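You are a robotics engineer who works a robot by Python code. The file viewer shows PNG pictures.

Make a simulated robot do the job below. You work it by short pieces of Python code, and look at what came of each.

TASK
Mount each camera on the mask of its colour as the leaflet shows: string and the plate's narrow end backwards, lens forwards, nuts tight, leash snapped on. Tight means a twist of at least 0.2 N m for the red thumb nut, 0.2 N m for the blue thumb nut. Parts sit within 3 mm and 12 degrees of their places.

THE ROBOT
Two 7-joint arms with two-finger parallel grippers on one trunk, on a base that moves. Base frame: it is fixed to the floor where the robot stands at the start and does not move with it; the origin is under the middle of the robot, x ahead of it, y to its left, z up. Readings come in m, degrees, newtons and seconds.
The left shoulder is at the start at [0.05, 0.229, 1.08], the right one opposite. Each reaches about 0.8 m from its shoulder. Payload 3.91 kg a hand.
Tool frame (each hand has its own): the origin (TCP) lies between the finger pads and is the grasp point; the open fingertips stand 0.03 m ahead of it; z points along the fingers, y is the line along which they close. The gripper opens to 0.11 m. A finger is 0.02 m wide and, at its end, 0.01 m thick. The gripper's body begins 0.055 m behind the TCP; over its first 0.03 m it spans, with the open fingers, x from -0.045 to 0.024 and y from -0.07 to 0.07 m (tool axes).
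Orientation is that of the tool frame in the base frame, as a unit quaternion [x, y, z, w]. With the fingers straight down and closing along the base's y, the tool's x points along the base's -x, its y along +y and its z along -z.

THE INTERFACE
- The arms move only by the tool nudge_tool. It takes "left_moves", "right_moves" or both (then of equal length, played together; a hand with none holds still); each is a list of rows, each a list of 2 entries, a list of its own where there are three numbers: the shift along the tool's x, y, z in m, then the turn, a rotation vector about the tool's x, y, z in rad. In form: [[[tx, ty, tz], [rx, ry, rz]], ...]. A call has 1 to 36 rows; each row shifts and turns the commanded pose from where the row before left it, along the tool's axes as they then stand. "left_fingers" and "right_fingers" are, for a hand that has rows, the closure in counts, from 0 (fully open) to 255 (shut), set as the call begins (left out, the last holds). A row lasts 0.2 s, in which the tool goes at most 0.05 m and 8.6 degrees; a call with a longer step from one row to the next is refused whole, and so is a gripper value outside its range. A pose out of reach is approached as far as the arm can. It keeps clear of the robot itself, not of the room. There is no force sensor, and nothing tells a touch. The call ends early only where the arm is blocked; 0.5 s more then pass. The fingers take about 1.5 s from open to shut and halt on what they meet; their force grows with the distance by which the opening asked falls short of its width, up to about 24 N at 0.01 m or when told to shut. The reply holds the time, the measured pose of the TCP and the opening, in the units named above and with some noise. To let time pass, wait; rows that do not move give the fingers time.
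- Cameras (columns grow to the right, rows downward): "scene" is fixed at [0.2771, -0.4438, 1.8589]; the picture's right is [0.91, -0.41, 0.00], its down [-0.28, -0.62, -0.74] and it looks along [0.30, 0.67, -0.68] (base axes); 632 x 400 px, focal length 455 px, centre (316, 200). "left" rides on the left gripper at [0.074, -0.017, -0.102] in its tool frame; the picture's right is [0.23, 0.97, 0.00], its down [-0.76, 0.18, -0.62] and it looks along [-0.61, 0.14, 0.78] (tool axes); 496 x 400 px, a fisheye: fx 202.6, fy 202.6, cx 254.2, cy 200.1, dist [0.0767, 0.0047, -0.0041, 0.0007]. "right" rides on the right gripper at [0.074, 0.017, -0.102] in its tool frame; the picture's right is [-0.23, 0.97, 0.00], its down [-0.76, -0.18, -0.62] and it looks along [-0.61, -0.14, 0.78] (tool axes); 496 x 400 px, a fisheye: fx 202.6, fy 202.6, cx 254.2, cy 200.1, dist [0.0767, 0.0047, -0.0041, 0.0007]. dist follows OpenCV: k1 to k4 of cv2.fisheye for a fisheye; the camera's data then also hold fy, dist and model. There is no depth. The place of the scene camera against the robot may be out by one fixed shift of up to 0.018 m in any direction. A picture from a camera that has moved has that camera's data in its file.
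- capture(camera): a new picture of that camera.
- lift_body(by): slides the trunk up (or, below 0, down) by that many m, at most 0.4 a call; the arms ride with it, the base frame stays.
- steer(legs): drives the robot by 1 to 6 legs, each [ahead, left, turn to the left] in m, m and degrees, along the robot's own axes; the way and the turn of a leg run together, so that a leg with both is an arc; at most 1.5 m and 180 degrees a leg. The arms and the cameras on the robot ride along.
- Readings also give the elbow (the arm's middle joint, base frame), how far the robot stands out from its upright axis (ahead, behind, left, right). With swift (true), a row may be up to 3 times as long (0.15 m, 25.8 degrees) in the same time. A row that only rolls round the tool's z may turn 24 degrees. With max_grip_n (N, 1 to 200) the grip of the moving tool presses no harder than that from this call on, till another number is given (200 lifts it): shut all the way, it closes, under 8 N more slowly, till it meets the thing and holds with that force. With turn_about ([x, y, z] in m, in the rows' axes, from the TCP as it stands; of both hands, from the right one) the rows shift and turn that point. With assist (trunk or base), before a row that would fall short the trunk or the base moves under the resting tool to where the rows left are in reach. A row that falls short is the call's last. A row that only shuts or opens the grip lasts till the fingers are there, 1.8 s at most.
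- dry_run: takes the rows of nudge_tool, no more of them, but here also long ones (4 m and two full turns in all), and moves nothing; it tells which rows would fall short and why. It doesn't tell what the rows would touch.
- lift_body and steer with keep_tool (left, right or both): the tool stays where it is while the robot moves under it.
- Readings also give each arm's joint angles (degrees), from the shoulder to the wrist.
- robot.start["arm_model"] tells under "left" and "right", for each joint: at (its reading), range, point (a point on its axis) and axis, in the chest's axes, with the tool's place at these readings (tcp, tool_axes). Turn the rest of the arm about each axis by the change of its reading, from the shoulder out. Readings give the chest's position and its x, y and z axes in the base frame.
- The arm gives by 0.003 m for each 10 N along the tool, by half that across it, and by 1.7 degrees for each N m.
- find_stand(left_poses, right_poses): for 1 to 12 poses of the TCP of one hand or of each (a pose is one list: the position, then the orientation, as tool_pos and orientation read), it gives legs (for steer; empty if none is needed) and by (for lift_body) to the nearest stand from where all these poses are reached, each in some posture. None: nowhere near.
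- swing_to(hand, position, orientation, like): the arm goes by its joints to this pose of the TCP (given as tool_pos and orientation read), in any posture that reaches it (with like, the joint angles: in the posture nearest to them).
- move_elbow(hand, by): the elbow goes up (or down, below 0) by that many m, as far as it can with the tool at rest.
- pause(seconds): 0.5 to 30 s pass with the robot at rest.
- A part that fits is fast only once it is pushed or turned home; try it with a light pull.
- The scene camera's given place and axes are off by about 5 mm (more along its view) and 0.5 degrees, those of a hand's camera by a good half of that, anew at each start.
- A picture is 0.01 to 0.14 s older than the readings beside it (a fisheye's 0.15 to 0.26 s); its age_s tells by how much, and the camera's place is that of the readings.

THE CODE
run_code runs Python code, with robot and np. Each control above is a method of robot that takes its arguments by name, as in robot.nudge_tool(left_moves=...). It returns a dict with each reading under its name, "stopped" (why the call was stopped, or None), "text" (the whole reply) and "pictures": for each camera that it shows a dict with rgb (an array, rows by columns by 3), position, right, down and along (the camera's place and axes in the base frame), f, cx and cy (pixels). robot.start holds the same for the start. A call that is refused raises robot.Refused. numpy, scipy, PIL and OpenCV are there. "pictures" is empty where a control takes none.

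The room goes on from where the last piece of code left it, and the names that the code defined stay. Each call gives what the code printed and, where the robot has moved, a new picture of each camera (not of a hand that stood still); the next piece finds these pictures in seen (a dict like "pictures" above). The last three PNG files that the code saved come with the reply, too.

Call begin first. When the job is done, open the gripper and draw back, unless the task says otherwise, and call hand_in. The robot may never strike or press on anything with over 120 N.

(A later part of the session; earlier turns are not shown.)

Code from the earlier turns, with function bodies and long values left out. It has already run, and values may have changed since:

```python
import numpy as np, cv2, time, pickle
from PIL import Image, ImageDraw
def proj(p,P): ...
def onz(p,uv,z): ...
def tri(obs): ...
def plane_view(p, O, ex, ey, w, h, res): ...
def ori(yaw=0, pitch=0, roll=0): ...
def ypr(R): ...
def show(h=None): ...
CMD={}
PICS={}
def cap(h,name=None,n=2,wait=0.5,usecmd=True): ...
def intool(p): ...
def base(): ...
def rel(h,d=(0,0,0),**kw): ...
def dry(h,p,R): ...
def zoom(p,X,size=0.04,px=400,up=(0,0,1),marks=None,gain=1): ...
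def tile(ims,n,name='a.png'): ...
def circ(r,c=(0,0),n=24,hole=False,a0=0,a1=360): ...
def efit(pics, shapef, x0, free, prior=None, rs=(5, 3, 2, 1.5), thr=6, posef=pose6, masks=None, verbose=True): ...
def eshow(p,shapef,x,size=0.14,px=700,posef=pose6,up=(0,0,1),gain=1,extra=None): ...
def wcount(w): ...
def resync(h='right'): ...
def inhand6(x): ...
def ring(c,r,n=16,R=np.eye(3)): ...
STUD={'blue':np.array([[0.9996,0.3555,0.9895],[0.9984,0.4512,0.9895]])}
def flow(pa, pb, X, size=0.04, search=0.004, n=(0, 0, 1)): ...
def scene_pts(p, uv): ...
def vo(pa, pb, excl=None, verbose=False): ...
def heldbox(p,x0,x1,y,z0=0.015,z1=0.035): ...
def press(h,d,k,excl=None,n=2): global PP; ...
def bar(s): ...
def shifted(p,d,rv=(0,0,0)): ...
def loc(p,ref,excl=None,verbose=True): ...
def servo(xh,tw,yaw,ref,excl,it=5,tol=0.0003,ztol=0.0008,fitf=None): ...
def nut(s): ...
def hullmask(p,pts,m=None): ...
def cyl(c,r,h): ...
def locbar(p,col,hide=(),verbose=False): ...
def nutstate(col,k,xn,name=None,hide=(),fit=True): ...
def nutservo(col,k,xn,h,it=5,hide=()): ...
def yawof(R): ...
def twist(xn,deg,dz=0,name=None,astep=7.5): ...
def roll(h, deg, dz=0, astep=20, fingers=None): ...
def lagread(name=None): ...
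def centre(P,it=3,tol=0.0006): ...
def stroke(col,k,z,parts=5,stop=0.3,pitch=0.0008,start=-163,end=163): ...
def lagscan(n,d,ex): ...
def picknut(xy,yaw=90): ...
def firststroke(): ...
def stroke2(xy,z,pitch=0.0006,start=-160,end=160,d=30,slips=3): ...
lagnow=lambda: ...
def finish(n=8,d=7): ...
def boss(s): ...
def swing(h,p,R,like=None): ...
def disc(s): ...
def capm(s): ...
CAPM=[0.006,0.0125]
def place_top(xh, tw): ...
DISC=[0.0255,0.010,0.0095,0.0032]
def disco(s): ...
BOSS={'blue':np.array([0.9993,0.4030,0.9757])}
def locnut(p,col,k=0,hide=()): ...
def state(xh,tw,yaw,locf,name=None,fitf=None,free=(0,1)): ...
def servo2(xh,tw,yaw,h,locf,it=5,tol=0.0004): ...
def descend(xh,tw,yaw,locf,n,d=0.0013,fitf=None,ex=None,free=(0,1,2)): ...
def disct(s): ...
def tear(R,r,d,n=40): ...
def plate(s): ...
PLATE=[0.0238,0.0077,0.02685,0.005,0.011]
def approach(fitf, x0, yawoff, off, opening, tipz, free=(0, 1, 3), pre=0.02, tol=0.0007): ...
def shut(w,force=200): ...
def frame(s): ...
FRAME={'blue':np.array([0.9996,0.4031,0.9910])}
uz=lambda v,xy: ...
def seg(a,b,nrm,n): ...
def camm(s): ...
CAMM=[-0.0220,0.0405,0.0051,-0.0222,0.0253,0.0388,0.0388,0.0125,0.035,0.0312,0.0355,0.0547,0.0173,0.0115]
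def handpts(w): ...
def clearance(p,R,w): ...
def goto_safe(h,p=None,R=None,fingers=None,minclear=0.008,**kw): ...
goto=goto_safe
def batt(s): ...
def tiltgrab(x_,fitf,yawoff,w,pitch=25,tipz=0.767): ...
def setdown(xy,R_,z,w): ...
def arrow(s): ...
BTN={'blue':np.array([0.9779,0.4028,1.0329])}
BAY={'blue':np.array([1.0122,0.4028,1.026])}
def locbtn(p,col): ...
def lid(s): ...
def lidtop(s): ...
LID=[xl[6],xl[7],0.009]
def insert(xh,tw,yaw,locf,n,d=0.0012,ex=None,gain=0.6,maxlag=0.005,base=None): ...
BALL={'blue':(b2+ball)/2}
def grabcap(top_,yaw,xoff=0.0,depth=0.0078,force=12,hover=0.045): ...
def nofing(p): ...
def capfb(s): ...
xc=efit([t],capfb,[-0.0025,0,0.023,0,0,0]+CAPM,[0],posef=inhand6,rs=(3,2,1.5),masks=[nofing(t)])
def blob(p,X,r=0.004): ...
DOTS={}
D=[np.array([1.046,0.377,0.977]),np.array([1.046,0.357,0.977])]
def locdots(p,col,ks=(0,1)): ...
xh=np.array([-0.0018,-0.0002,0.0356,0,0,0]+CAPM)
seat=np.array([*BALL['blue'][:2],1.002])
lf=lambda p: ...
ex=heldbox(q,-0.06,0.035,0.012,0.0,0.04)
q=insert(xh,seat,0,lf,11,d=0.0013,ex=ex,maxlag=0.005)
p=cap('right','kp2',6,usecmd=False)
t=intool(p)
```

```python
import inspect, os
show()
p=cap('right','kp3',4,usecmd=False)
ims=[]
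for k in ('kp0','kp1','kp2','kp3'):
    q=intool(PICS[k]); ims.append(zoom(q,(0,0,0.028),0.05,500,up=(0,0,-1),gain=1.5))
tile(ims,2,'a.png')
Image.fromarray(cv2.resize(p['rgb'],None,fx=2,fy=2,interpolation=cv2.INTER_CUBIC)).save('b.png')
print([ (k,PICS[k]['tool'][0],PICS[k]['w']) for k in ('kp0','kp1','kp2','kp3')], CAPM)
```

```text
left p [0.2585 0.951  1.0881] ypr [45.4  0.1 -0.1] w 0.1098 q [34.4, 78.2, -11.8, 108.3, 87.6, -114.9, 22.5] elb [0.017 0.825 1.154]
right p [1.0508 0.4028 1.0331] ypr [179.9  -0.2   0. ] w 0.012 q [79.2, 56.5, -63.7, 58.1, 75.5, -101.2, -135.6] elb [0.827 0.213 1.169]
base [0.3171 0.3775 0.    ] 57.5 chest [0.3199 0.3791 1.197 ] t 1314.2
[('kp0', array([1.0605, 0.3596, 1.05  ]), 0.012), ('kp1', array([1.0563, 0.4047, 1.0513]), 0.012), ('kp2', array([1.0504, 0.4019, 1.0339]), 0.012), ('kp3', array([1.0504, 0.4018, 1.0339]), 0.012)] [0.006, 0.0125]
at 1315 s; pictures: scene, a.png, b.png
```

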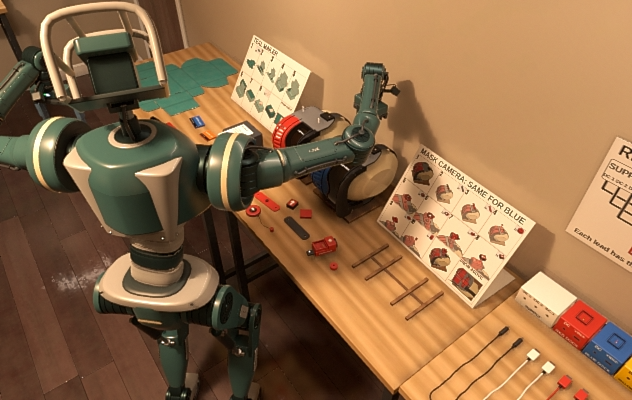

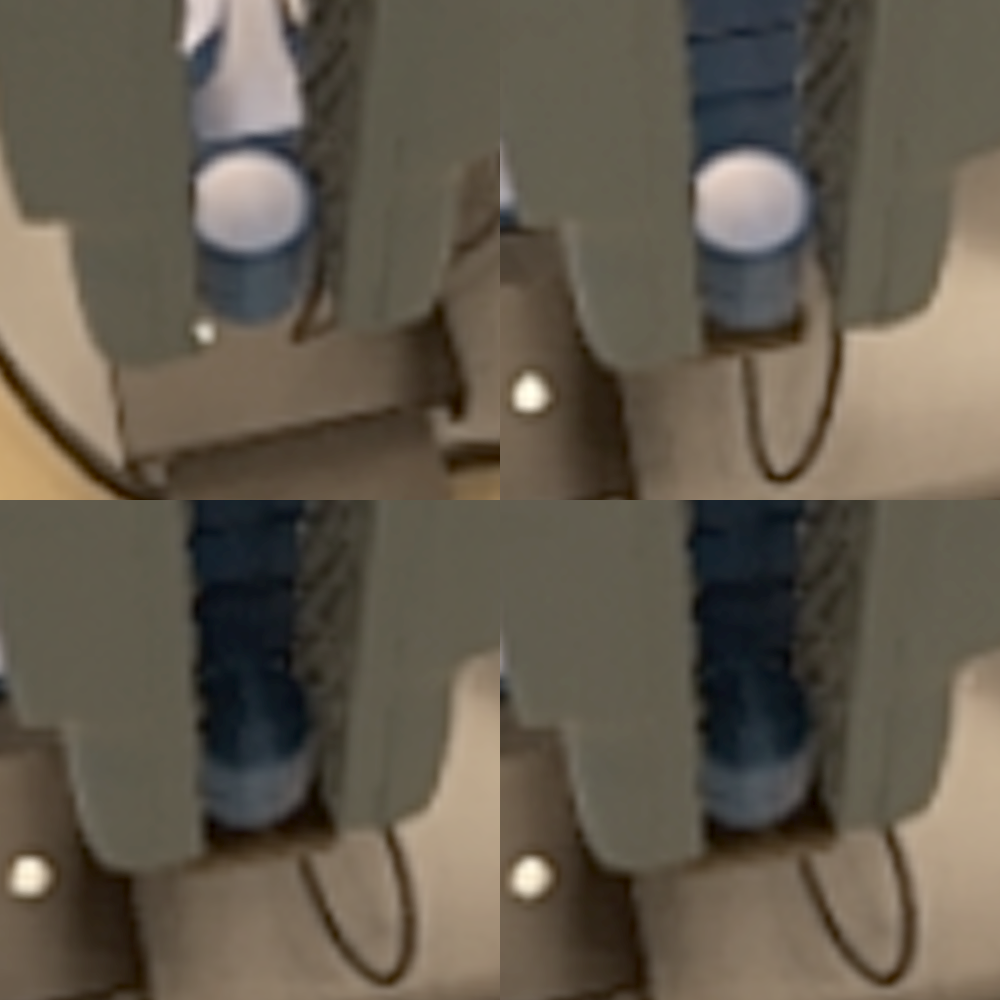

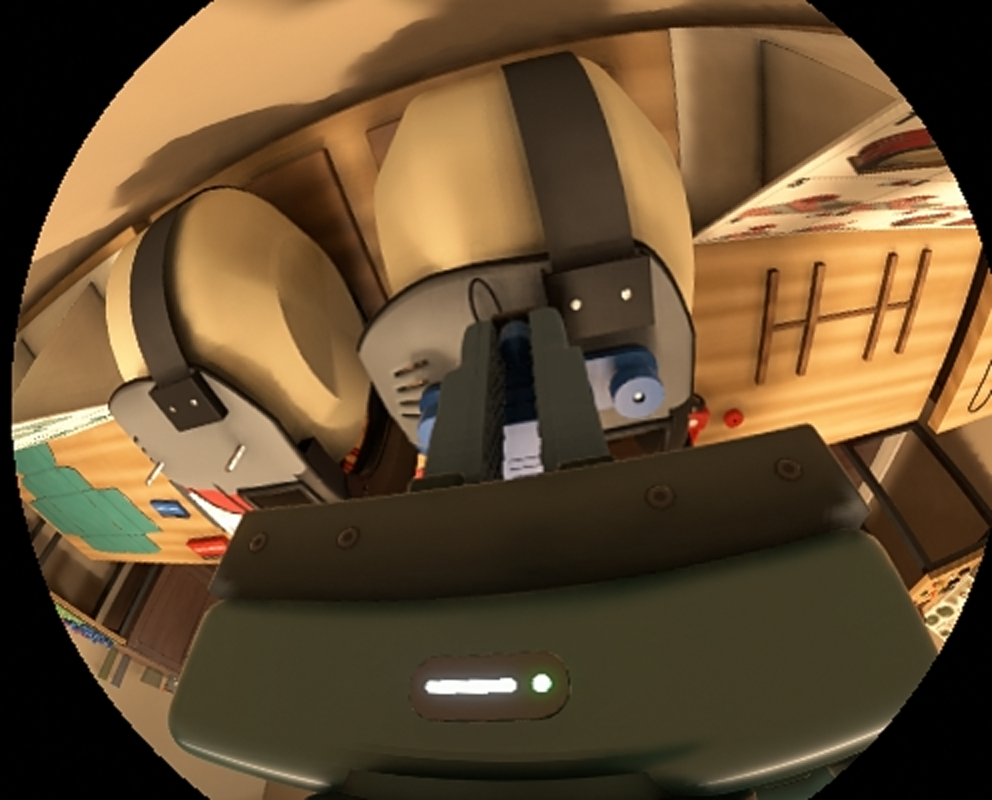

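```python
p=cap('right','kp3',12,usecmd=False)
ims=[]
for k,g in (('kp1',1.3),('kp3',2.4)):
    q=intool(PICS[k]); a=zoom(q,(0,0,0.028),0.03,600,up=(0,0,-1),gain=g); ims.append(a)
q=intool(p); a=zoom(q,(0,0,0.028),0.03,600,up=(0,0,-1)).astype(float); a=np.clip((a-5)*4,0,255).astype('u1'); ims.append(a)
ims.append(zoom(q,(0,0,0.028),0.03,600,up=(0,0,-1),gain=2,marks=np.vstack([ring((-0.0018,-0.0002,0.0231),0.006,32),ring((-0.0018,-0.0002,0.0356),0.006,32)])))
tile(ims,2,'a.png')
q=locdots(p,'blue'); print(q['tool'][0], CMD['right'][0])
```

```text
[1.0497 0.4023 1.0339] [1.0493 0.4017 1.033 ]
at 1315 s; pictures: scene, a.png
```

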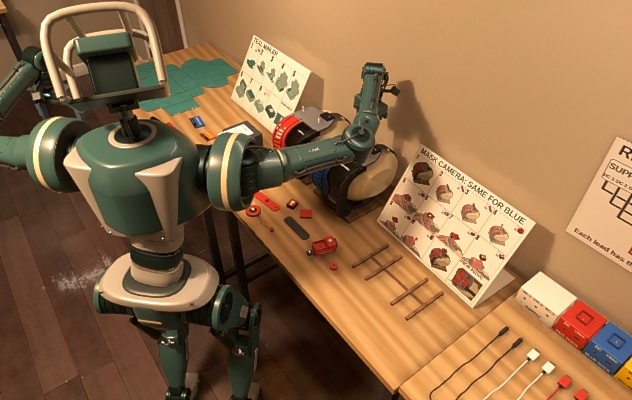

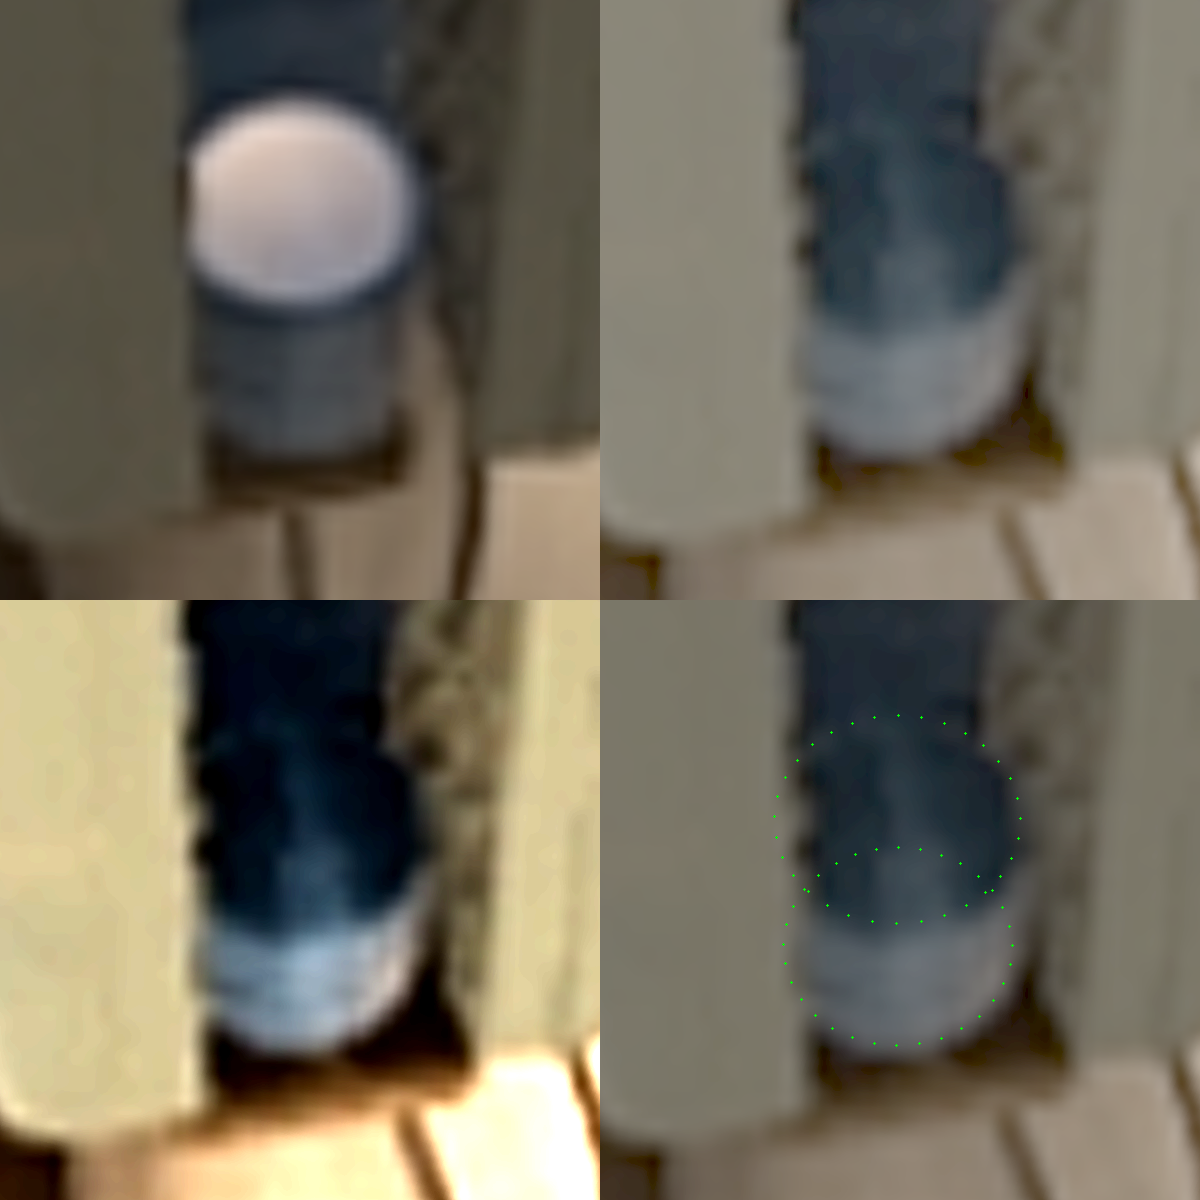

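```python
ims=[]
for i in range(6):
    rel('right',(0,0,0.001),n=2,quiet=True,tol=0.02)
    p=cap('right',None,3,usecmd=False); q=locdots(p,'blue')
    print(i,'loc',q['tool'][0],'cmd',CMD['right'][0],'lag',((q['tool'][0]-CMD['right'][0])*1000).round(1),'w',p['w'])
    ims.append(zoom(intool(p),(0,0,0.028),0.036,400,up=(0,0,-1),gain=1.8))
    if (q['tool'][0]-CMD['right'][0])[2]<-0.0015: break
tile(ims,3,'a.png')
```

```text
0 loc [1.0494 0.4024 1.034 ] cmd [1.0493 0.4017 1.034 ] lag [0.1 0.7 0.1] w 0.012
1 loc [1.0489 0.4029 1.0351] cmd [1.0493 0.4017 1.035 ] lag [-0.4  1.2  0.1] w 0.012
2 loc [1.0491 0.4029 1.036 ] cmd [1.0493 0.4017 1.036 ] lag [-0.2  1.3  0. ] w 0.012
3 loc [1.0479 0.4023 1.0357] cmd [1.0493 0.4017 1.037 ] lag [-1.4  0.6 -1.3] w 0.012
4 loc [1.0479 0.4024 1.0362] cmd [1.0493 0.4017 1.038 ] lag [-1.4  0.7 -1.7] w 0.012
at 1321 s; pictures: scene, right, a.png
```

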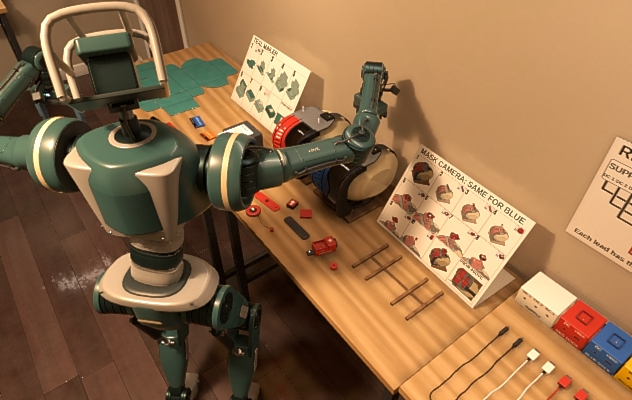

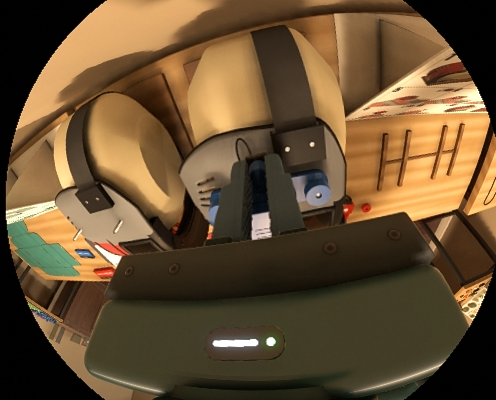

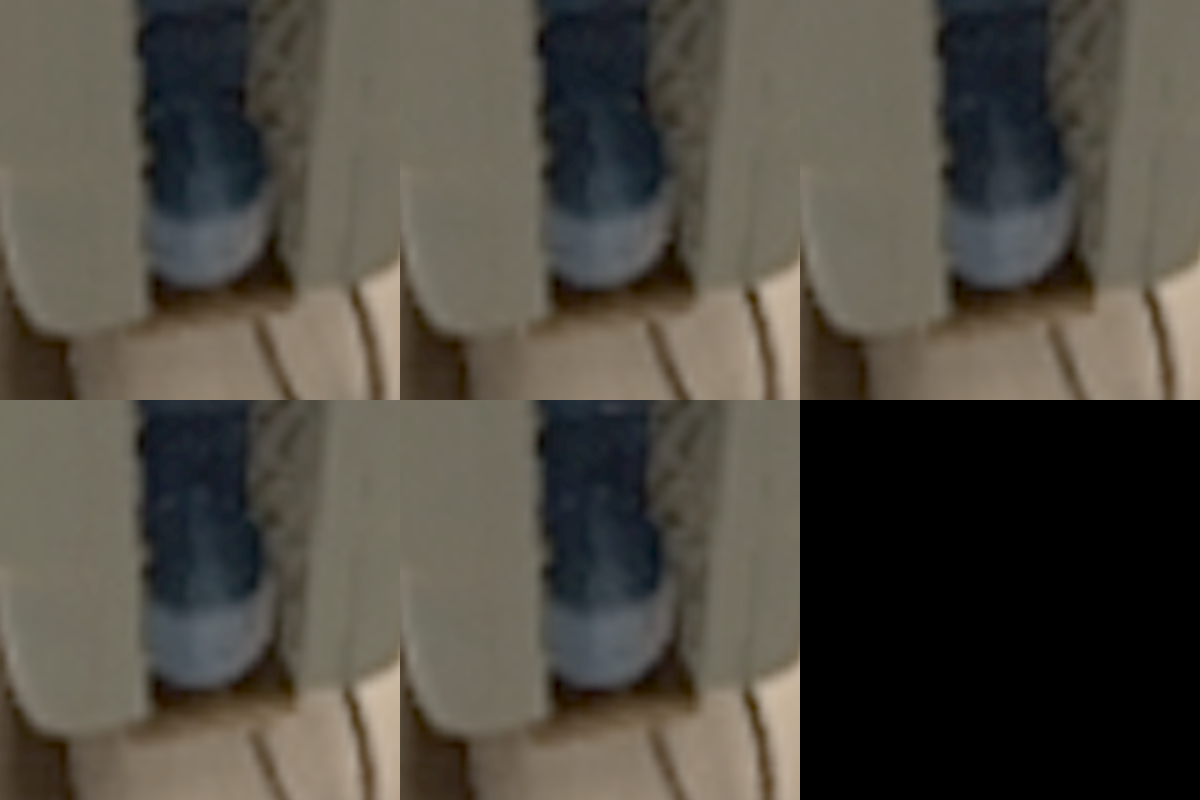

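```python
ims=[]; pa=cap('right',None,3,usecmd=False); ex=heldbox(pa,-0.012,0.012,0.008)
for i,d in enumerate([(0,0,0.0008),(-0.0005,0.0004,-0.0012),(0,0,-0.001)]):
    rel('right',d,n=2,quiet=True,tol=0.02)
    p=cap('right',None,3,usecmd=False); q=locdots(p,'blue'); dp,da=vo(pa,p,ex); pa=p
    print(i,'loc',q['tool'][0],'cmd',CMD['right'][0],'lag',((q['tool'][0]-CMD['right'][0])*1000).round(1),'vo',(dp*1000).round(2),'w',p['w'])
    ims.append(zoom(intool(p),(0,0,0.028),0.036,400,up=(0,0,-1),gain=1.8))
tile(ims,3,'a.png')
```

```text
0 loc [1.0483 0.4026 1.0376] cmd [1.0493 0.4017 1.0388] lag [-1.   0.9 -1.2] vo [-0.12  0.02  0.33] w 0.012
1 loc [1.0481 0.4027 1.0375] cmd [1.0488 0.4021 1.0376] lag [-0.6  0.6 -0.1] vo [-0.07  0.14  0.04] w 0.012
2 loc [1.0481 0.4028 1.037 ] cmd [1.0488 0.4021 1.0366] lag [-0.7  0.8  0.4] vo [-0.    0.21 -0.55] w 0.012
at 1324 s; pictures: scene, a.png
```

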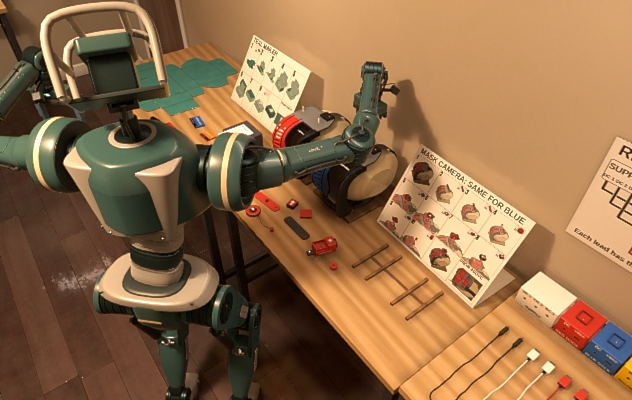

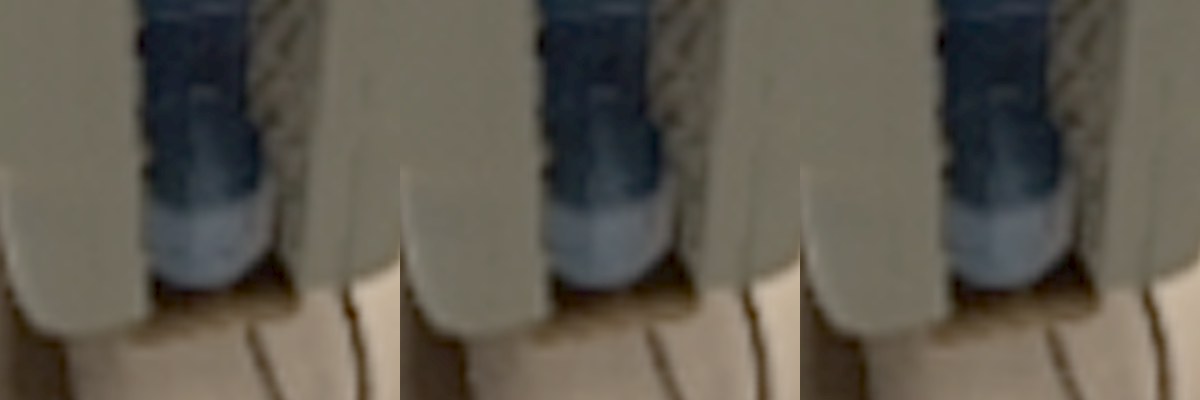

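```python
ims=[]; pa=p0_=cap('right',None,4,usecmd=False); z0=CMD['right'][0][2]
for i in range(5):
    rel('right',(0,0,0.0008),n=2,quiet=True,tol=0.02)
    p=cap('right',None,4,usecmd=False); dp,da=vo(p0_,p,ex)
    print(i,'cmd dz %.1f'%((CMD['right'][0][2]-z0)*1000),'vo',(dp*1000).round(2),da.round(2),'read',p['tool'][0],'w',p['w'])
    ims.append(zoom(intool(p),(0,0,0.028),0.036,400,up=(0,0,-1),gain=1.8))
tile(ims,3,'a.png')
```

```text
0 cmd dz 0.8 vo [-0.08 -0.    0.05] [-0.02  0.05  0.01] read [1.0486 0.4031 1.0373] w 0.012
1 cmd dz 1.6 vo [-0.03 -0.15  0.53] [ 0.03  0.03 -0.01] read [1.0486 0.4029 1.0377] w 0.012
2 cmd dz 2.4 vo [ 0.12 -0.39  0.7 ] [ 0.08  0.14 -0.04] read [1.0492 0.4019 1.0374] w 0.012
3 cmd dz 3.2 vo [-0.41 -0.18  1.78] [ 0.04  0.12 -0.03] read [1.0491 0.4026 1.0397] w 0.012
4 cmd dz 4.0 vo [-0.35 -0.25  2.  ] [ 0.06  0.14 -0.04] read [1.0492 0.4025 1.0399] w 0.012
at 1330 s; pictures: scene, a.png
```

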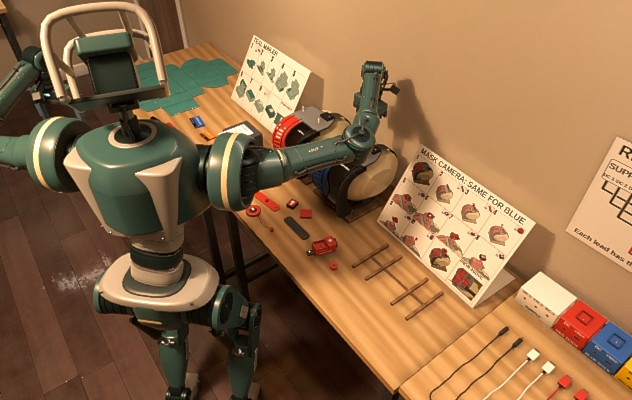

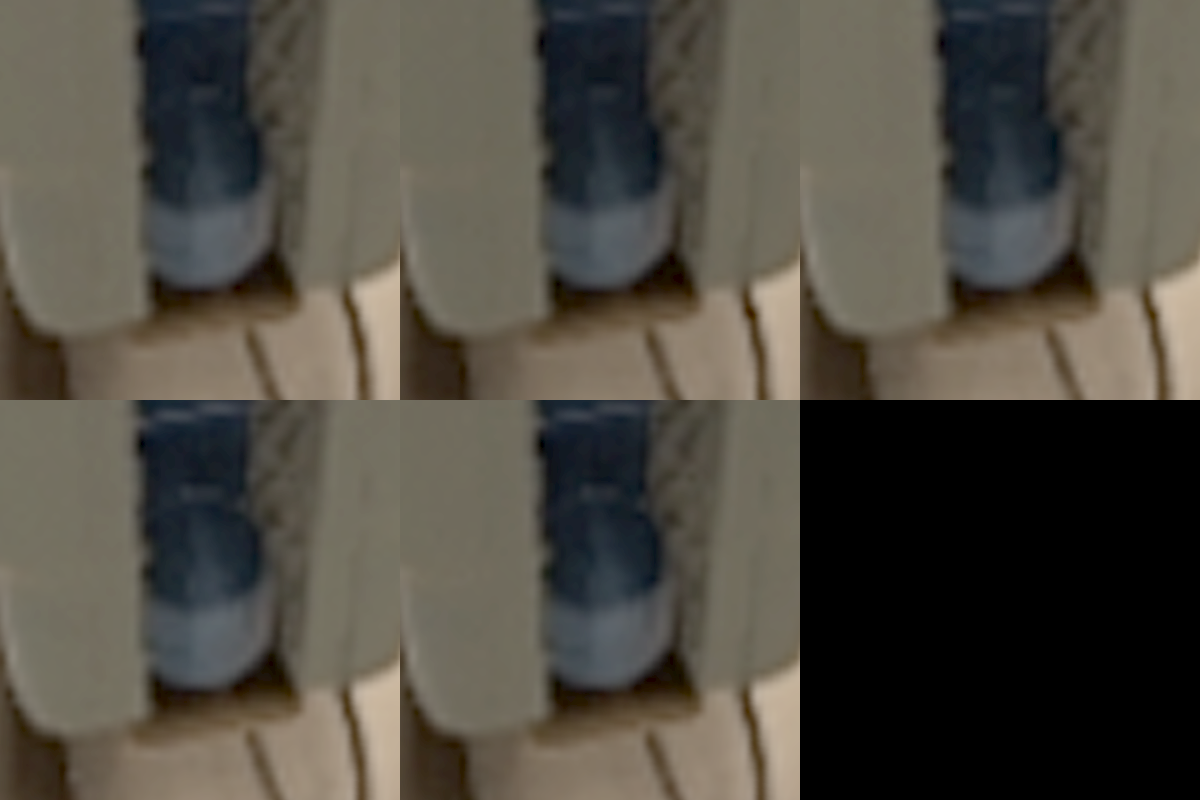

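```python
ims=[]
for i in range(3):
    rel('right',(0,0,0.0008),n=2,quiet=True,tol=0.02)
    p=cap('right',None,4,usecmd=False); dp,da=vo(p0_,p,ex); dz=(CMD['right'][0][2]-z0)
    print(i,'cmd dz %.1f'%(dz*1000),'vo',(dp*1000).round(2),da.round(2),'read',p['tool'][0],'w',p['w'])
    ims.append(zoom(intool(p),(0,0,0.028),0.036,400,up=(0,0,-1),gain=1.8))
    if dz-dp[2]>0.0032: break
tile(ims,3,'a.png')
```

```text
0 cmd dz 4.8 vo [-0.1  -0.27  3.04] [ 0.02  0.28 -0.04] read [1.0484 0.4037 1.0411] w 0.012
1 cmd dz 5.6 vo [-0.44 -0.09  3.63] [ 0.03  0.03 -0.01] read [1.0478 0.404  1.0417] w 0.012
2 cmd dz 6.4 vo [-0.5   0.48  4.1 ] [-0.07  0.14  0.01] read [1.049  0.4039 1.0411] w 0.012
at 1333 s; pictures: scene, a.png
```

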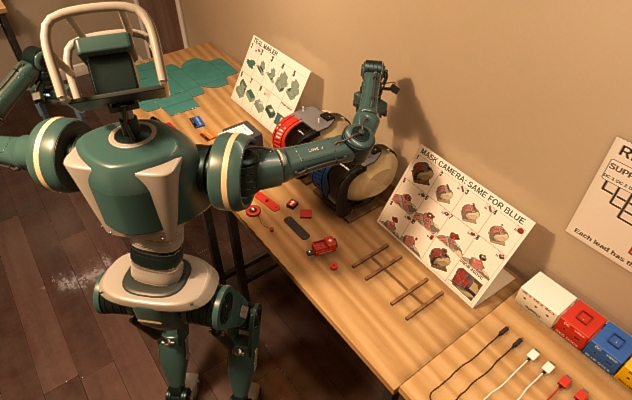

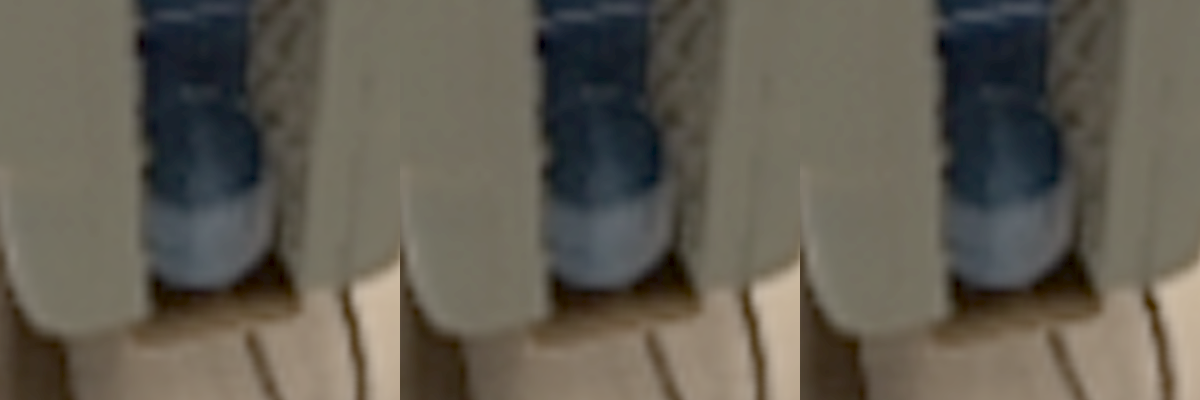

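```python
pb=cap('right',None,8,usecmd=False)
qa=locdots(p0_,'blue'); qb=loc(pb,qa,ex); qk=locdots(PICS['kp3'],'blue')
X=(1.035,0.403,1.015)
M=np.array([[1.0345,0.403+s,1.038] for s in np.linspace(-0.02,0.02,21)]+[[1.0545,0.403+s,1.002] for s in np.linspace(-0.008,0.008,9)])
tile([zoom(q,X,0.08,600,gain=1.8,marks=M) for q in (qk,qa,qb)],3,'a.png')
print(qk['tool'][0],qa['tool'][0],qb['tool'][0])
```

```text
vo n 115 62 med px 0.07
loc - read (mm) [-1.45 -0.63 -0.09] deg [0.03 0.05 0.06]
[1.0497 0.4023 1.0339] [1.048  0.4028 1.037 ] [1.0476 0.4033 1.0411]
at 1334 s; pictures: scene, a.png
```

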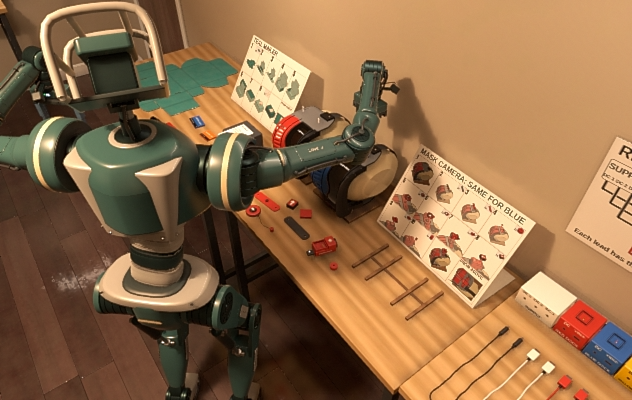

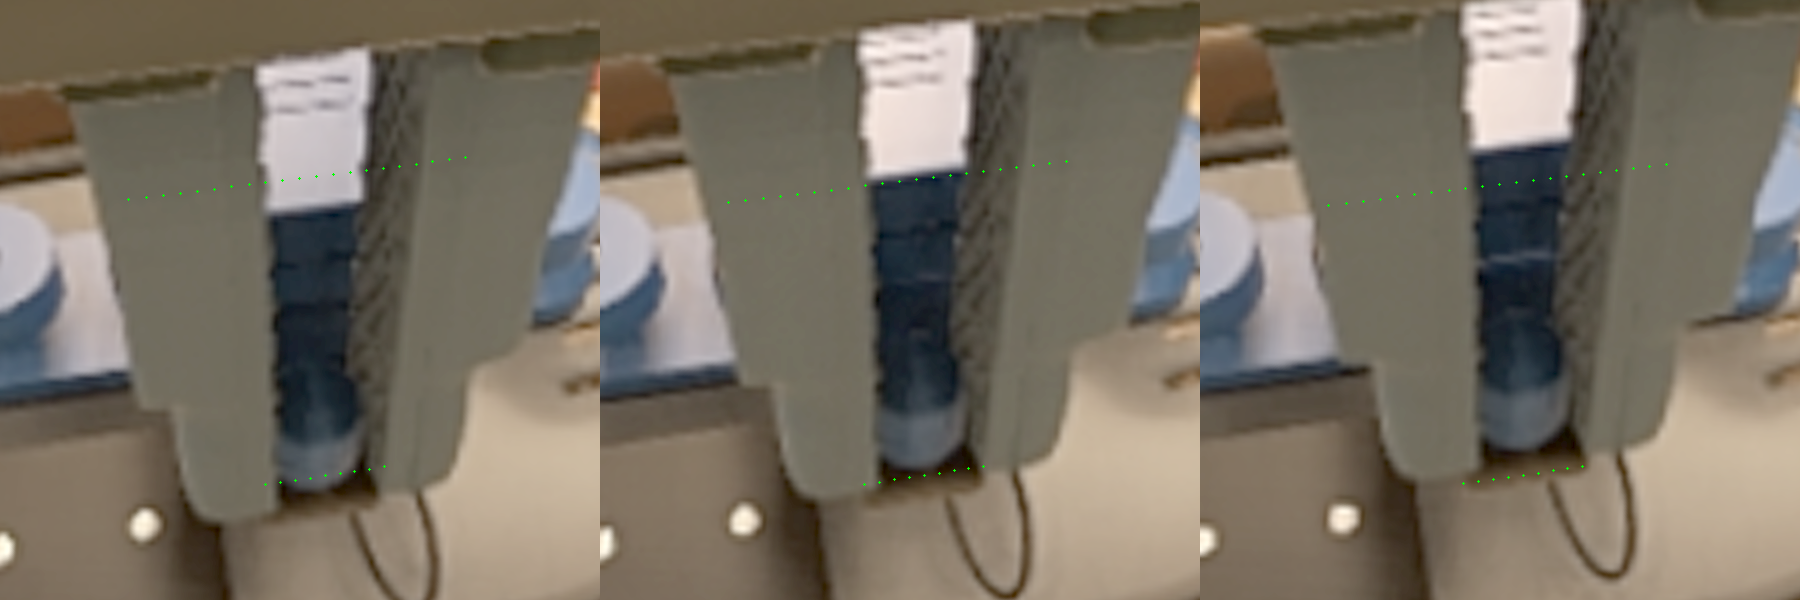

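```python
goto('right',(1.0486,0.4022,1.0368),step=0.0015,quiet=True,tol=0.02)
p=cap('right',None,3,usecmd=False); q=loc(p,qa,ex); print(q['tool'][0])
a=zoom(q,X,0.08,600,gain=1.8,marks=M)
goto('right',fingers=wcount(0.03),hold=6,quiet=True)
p=cap('right',None,3,usecmd=False); q=locdots(p,'blue') ; b=zoom(p,X,0.08,600,gain=1.8,marks=M)
rel('right',(0.004,0,0.04),step=0.008); resync()
goto('right',fingers=wcount(0.07),hold=4,quiet=True)
p=cap('right','kp4',4); c_=zoom(p,X,0.08,600,gain=1.8,marks=M)
tile([a,b,c_],3,'a.png')
```

```text
vo n 118 64 med px 0.05
loc - read (mm) [-1.36 -0.17  0.33] deg [ 0.07 -0.06  0.03]
[1.048  0.4033 1.0372]
right at [1.0519 0.4029 1.076 ] ypr [179.9  -0.3   0.2] err [-0.7  0.7 -0.8] [-0.  -0.2 -0.1] w 0.0289
at 1342 s; pictures: scene, right, a.png
```

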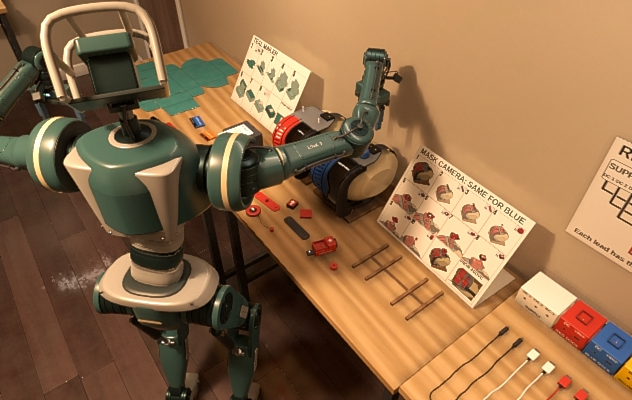

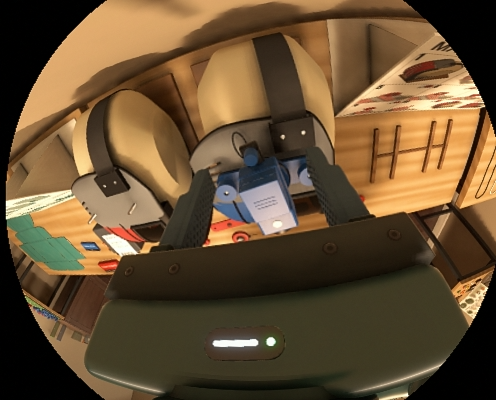

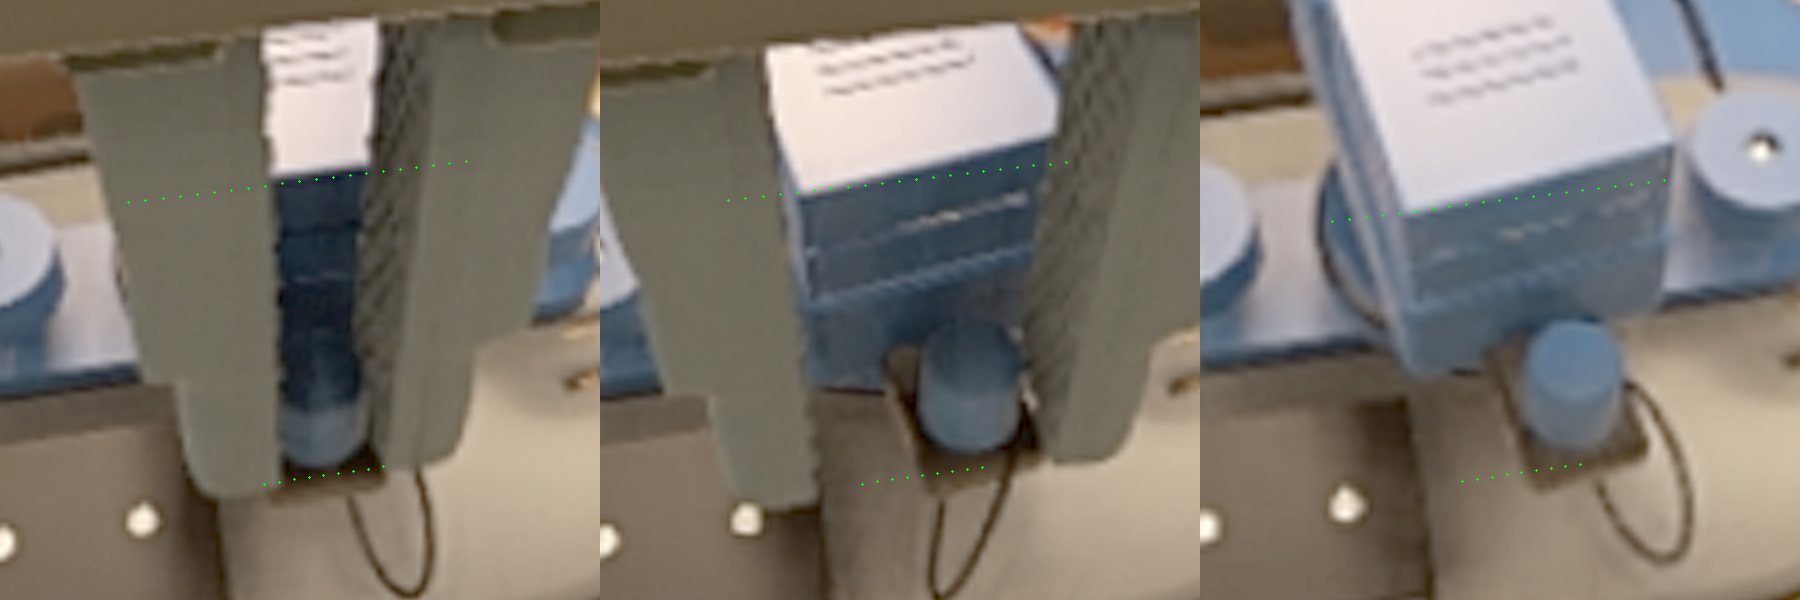

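```python
print(FRAME,BOSS,BTN,BAY,BALL,STUD)
goto('right',(1.03,0.403,1.10),fingers=0,hold=2); p=cap('right','w0',4)
goto('right',(1.0,0.40,1.10),ori(90,0)); resync(); p1=cap('right','w1',4)
X0=(1.0,0.403,1.0)
tile([zoom(PICS[k],X0,0.14,750,gain=1.5) for k in ('w0','w1')],2,'a.png'); show('right')
```

```text
{'blue': array([0.9996, 0.4031, 0.991 ])} {'blue': array([0.9993, 0.403 , 0.9757])} {'blue': array([0.9779, 0.4028, 1.0329])} {'blue': array([1.0122, 0.4028, 1.026 ])} {'blue': array([1.0465, 0.4027, 1.0067])} {'blue': array([[0.9996, 0.3555, 0.9895],
       [0.9984, 0.4512, 0.9895]])}
right at [1.0321 0.402  1.101 ] ypr [179.8  -0.3   0.2] err [ 2.1 -1.   1. ] [-0.  -0.2 -0.1] w 0.1095
right at [1.0021 0.3998 1.1009] ypr [89.9  0.   0.3] err [ 2.1 -0.2  0.9] [ 0.   0.3 -0.1] w 0.1095
right p [1.0018 0.3999 1.1012] ypr [90.   0.1  0.2] w 0.1095 q [82.2, 61.7, -60.0, 73.2, 79.5, -111.0, -35.9] elb [0.822 0.182 1.185]
at 1347 s; pictures: scene, right, a.png
```

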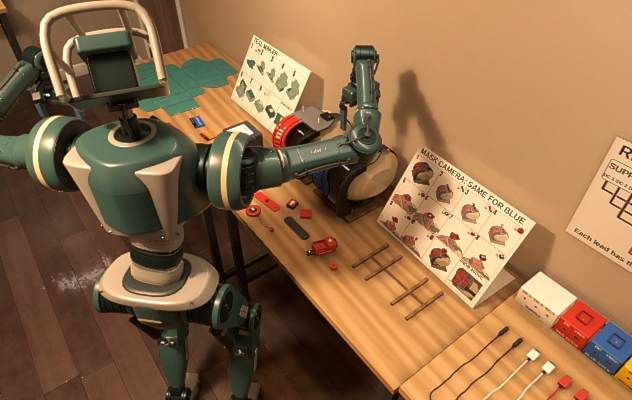

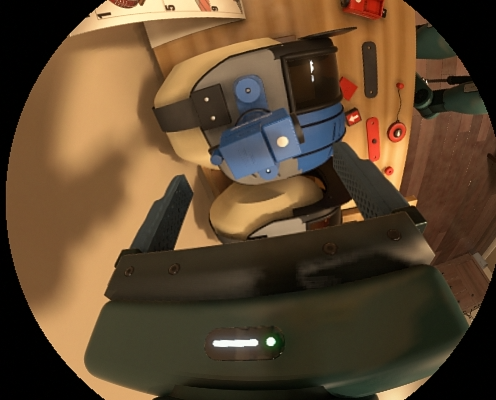

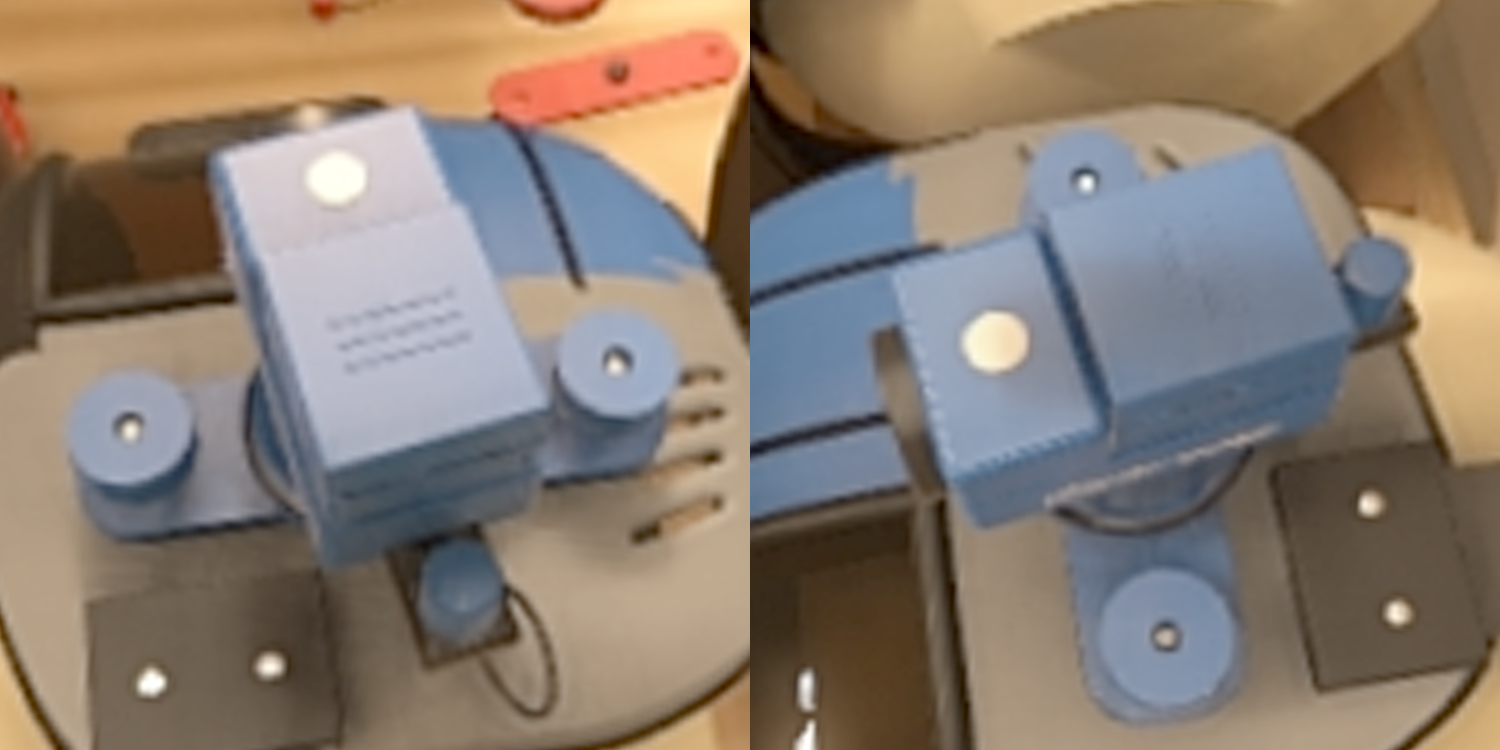

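```python
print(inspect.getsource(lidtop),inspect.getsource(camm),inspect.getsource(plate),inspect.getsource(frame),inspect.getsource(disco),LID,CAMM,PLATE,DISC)
W=[locdots(PICS[k],'blue') for k in ('kp4','w0','w1')]
xl=efit(W,lidtop,[1.012,0.406,1.038,11,0,0]+LID,[0,1,2,3,4,5],rs=(6,4,3,2,1.5))
xb=efit(W[1:],lambda s:[(*circ(0.00503,n=32),None,0)],[0.978,0.399,1.0329,0,0,0],[0,1,2],rs=(5,3,2,1.5))
xc=efit(W,capm,[1.045,0.412,1.0145,0,0,0]+CAPM,[0,1,2],rs=(4,3,2,1.5))
tile([eshow(w,lidtop,xl,0.1,500,extra=np.vstack([ring(xb[:3],0.005),ring(xc[:3],0.006)])) for w in W],3)
dry('right',(1.0,0.335,1.045),ori(90,45))
for k in ('cc0','cc1','cc2','cc3','cl0','cl1','cl2','cl3','cl4','pp0','pp1','pp2','pp3'): print(k,PICS[k]['tool'][0],ypr(PICS[k]['tool'][1]).round())
```

```text
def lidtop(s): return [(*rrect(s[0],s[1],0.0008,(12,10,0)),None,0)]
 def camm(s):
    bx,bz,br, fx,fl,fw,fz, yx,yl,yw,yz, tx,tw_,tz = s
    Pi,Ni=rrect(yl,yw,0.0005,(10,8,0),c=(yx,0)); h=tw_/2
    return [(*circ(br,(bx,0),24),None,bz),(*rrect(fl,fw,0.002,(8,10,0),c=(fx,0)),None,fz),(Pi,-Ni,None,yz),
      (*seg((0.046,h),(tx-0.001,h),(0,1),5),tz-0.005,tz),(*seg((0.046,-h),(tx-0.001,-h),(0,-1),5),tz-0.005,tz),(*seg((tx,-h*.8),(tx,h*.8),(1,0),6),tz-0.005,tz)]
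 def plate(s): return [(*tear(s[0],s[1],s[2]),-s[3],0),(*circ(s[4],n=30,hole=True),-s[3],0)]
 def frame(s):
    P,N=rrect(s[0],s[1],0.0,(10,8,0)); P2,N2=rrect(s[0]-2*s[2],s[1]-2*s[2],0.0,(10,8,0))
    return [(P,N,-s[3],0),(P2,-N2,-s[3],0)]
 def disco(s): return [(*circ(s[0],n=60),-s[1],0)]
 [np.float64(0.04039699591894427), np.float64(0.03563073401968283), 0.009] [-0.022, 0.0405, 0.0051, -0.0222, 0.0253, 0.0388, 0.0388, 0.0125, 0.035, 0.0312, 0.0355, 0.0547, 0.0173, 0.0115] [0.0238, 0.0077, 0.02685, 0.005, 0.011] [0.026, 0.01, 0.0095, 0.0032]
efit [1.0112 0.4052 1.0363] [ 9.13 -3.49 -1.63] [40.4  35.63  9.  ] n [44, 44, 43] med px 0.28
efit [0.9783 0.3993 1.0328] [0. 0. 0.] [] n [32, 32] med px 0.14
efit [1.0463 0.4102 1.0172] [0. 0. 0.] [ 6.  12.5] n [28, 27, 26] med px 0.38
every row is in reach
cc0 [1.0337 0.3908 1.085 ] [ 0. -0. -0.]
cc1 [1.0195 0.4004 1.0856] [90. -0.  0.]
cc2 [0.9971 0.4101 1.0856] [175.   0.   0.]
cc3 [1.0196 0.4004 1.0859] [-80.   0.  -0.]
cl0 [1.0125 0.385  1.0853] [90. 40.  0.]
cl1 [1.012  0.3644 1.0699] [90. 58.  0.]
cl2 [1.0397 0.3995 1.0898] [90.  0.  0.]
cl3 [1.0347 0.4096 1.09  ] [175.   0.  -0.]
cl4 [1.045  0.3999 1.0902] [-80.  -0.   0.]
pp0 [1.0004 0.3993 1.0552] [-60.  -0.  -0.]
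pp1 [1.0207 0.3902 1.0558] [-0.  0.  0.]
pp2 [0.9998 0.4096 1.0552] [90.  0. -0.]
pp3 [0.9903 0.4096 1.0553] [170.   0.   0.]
at 1347 s; pictures: scene, a.png
```

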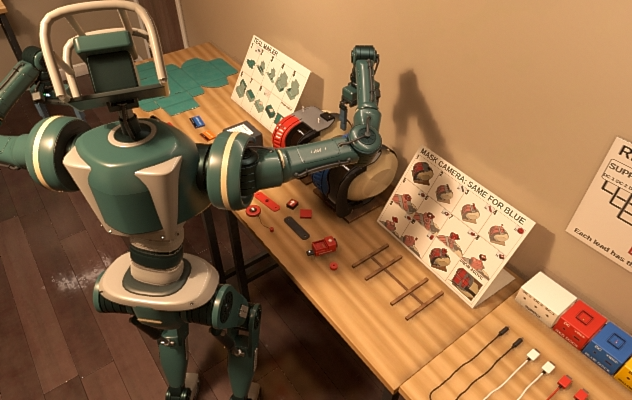

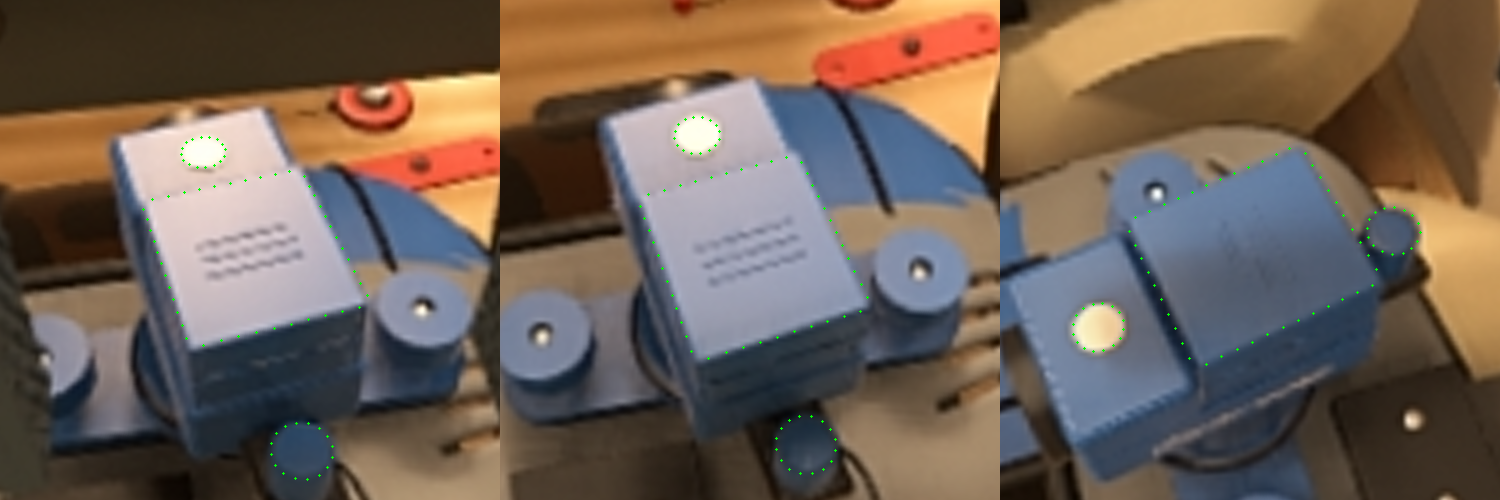

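```python
goto('right',(1.0125,0.385,1.0853),ori(90,40)); p=cap('right','w2',5)
goto('right',(1.012,0.3644,1.0699),ori(90,58)); p=cap('right','w3',5)
X0=(1.012,0.403,1.0)
tile([zoom(PICS[k],X0,0.12,700,gain=1.7) for k in ('cl0','w2','cl1','w3')],2,'a.png'); show('right')
```

```text
right at [1.013  0.3847 1.0853] ypr [90.1 40.2 -0.1] err [ 0.5 -0.3  0. ] [ 0.2 -0.1  0. ] w 0.1095
right at [1.0114 0.3643 1.0696] ypr [90.3 58.  -0.3] err [-0.6 -0.1 -0.3] [-0.  -0.2  0. ] w 0.1095
right p [1.0112 0.3647 1.0694] ypr [90.4 57.9 -0.4] w 0.1095 q [47.1, 89.8, -52.2, 79.0, 145.9, -58.3, -74.8] elb [0.752 0.05  1.198]
at 1351 s; pictures: scene, right, a.png
```

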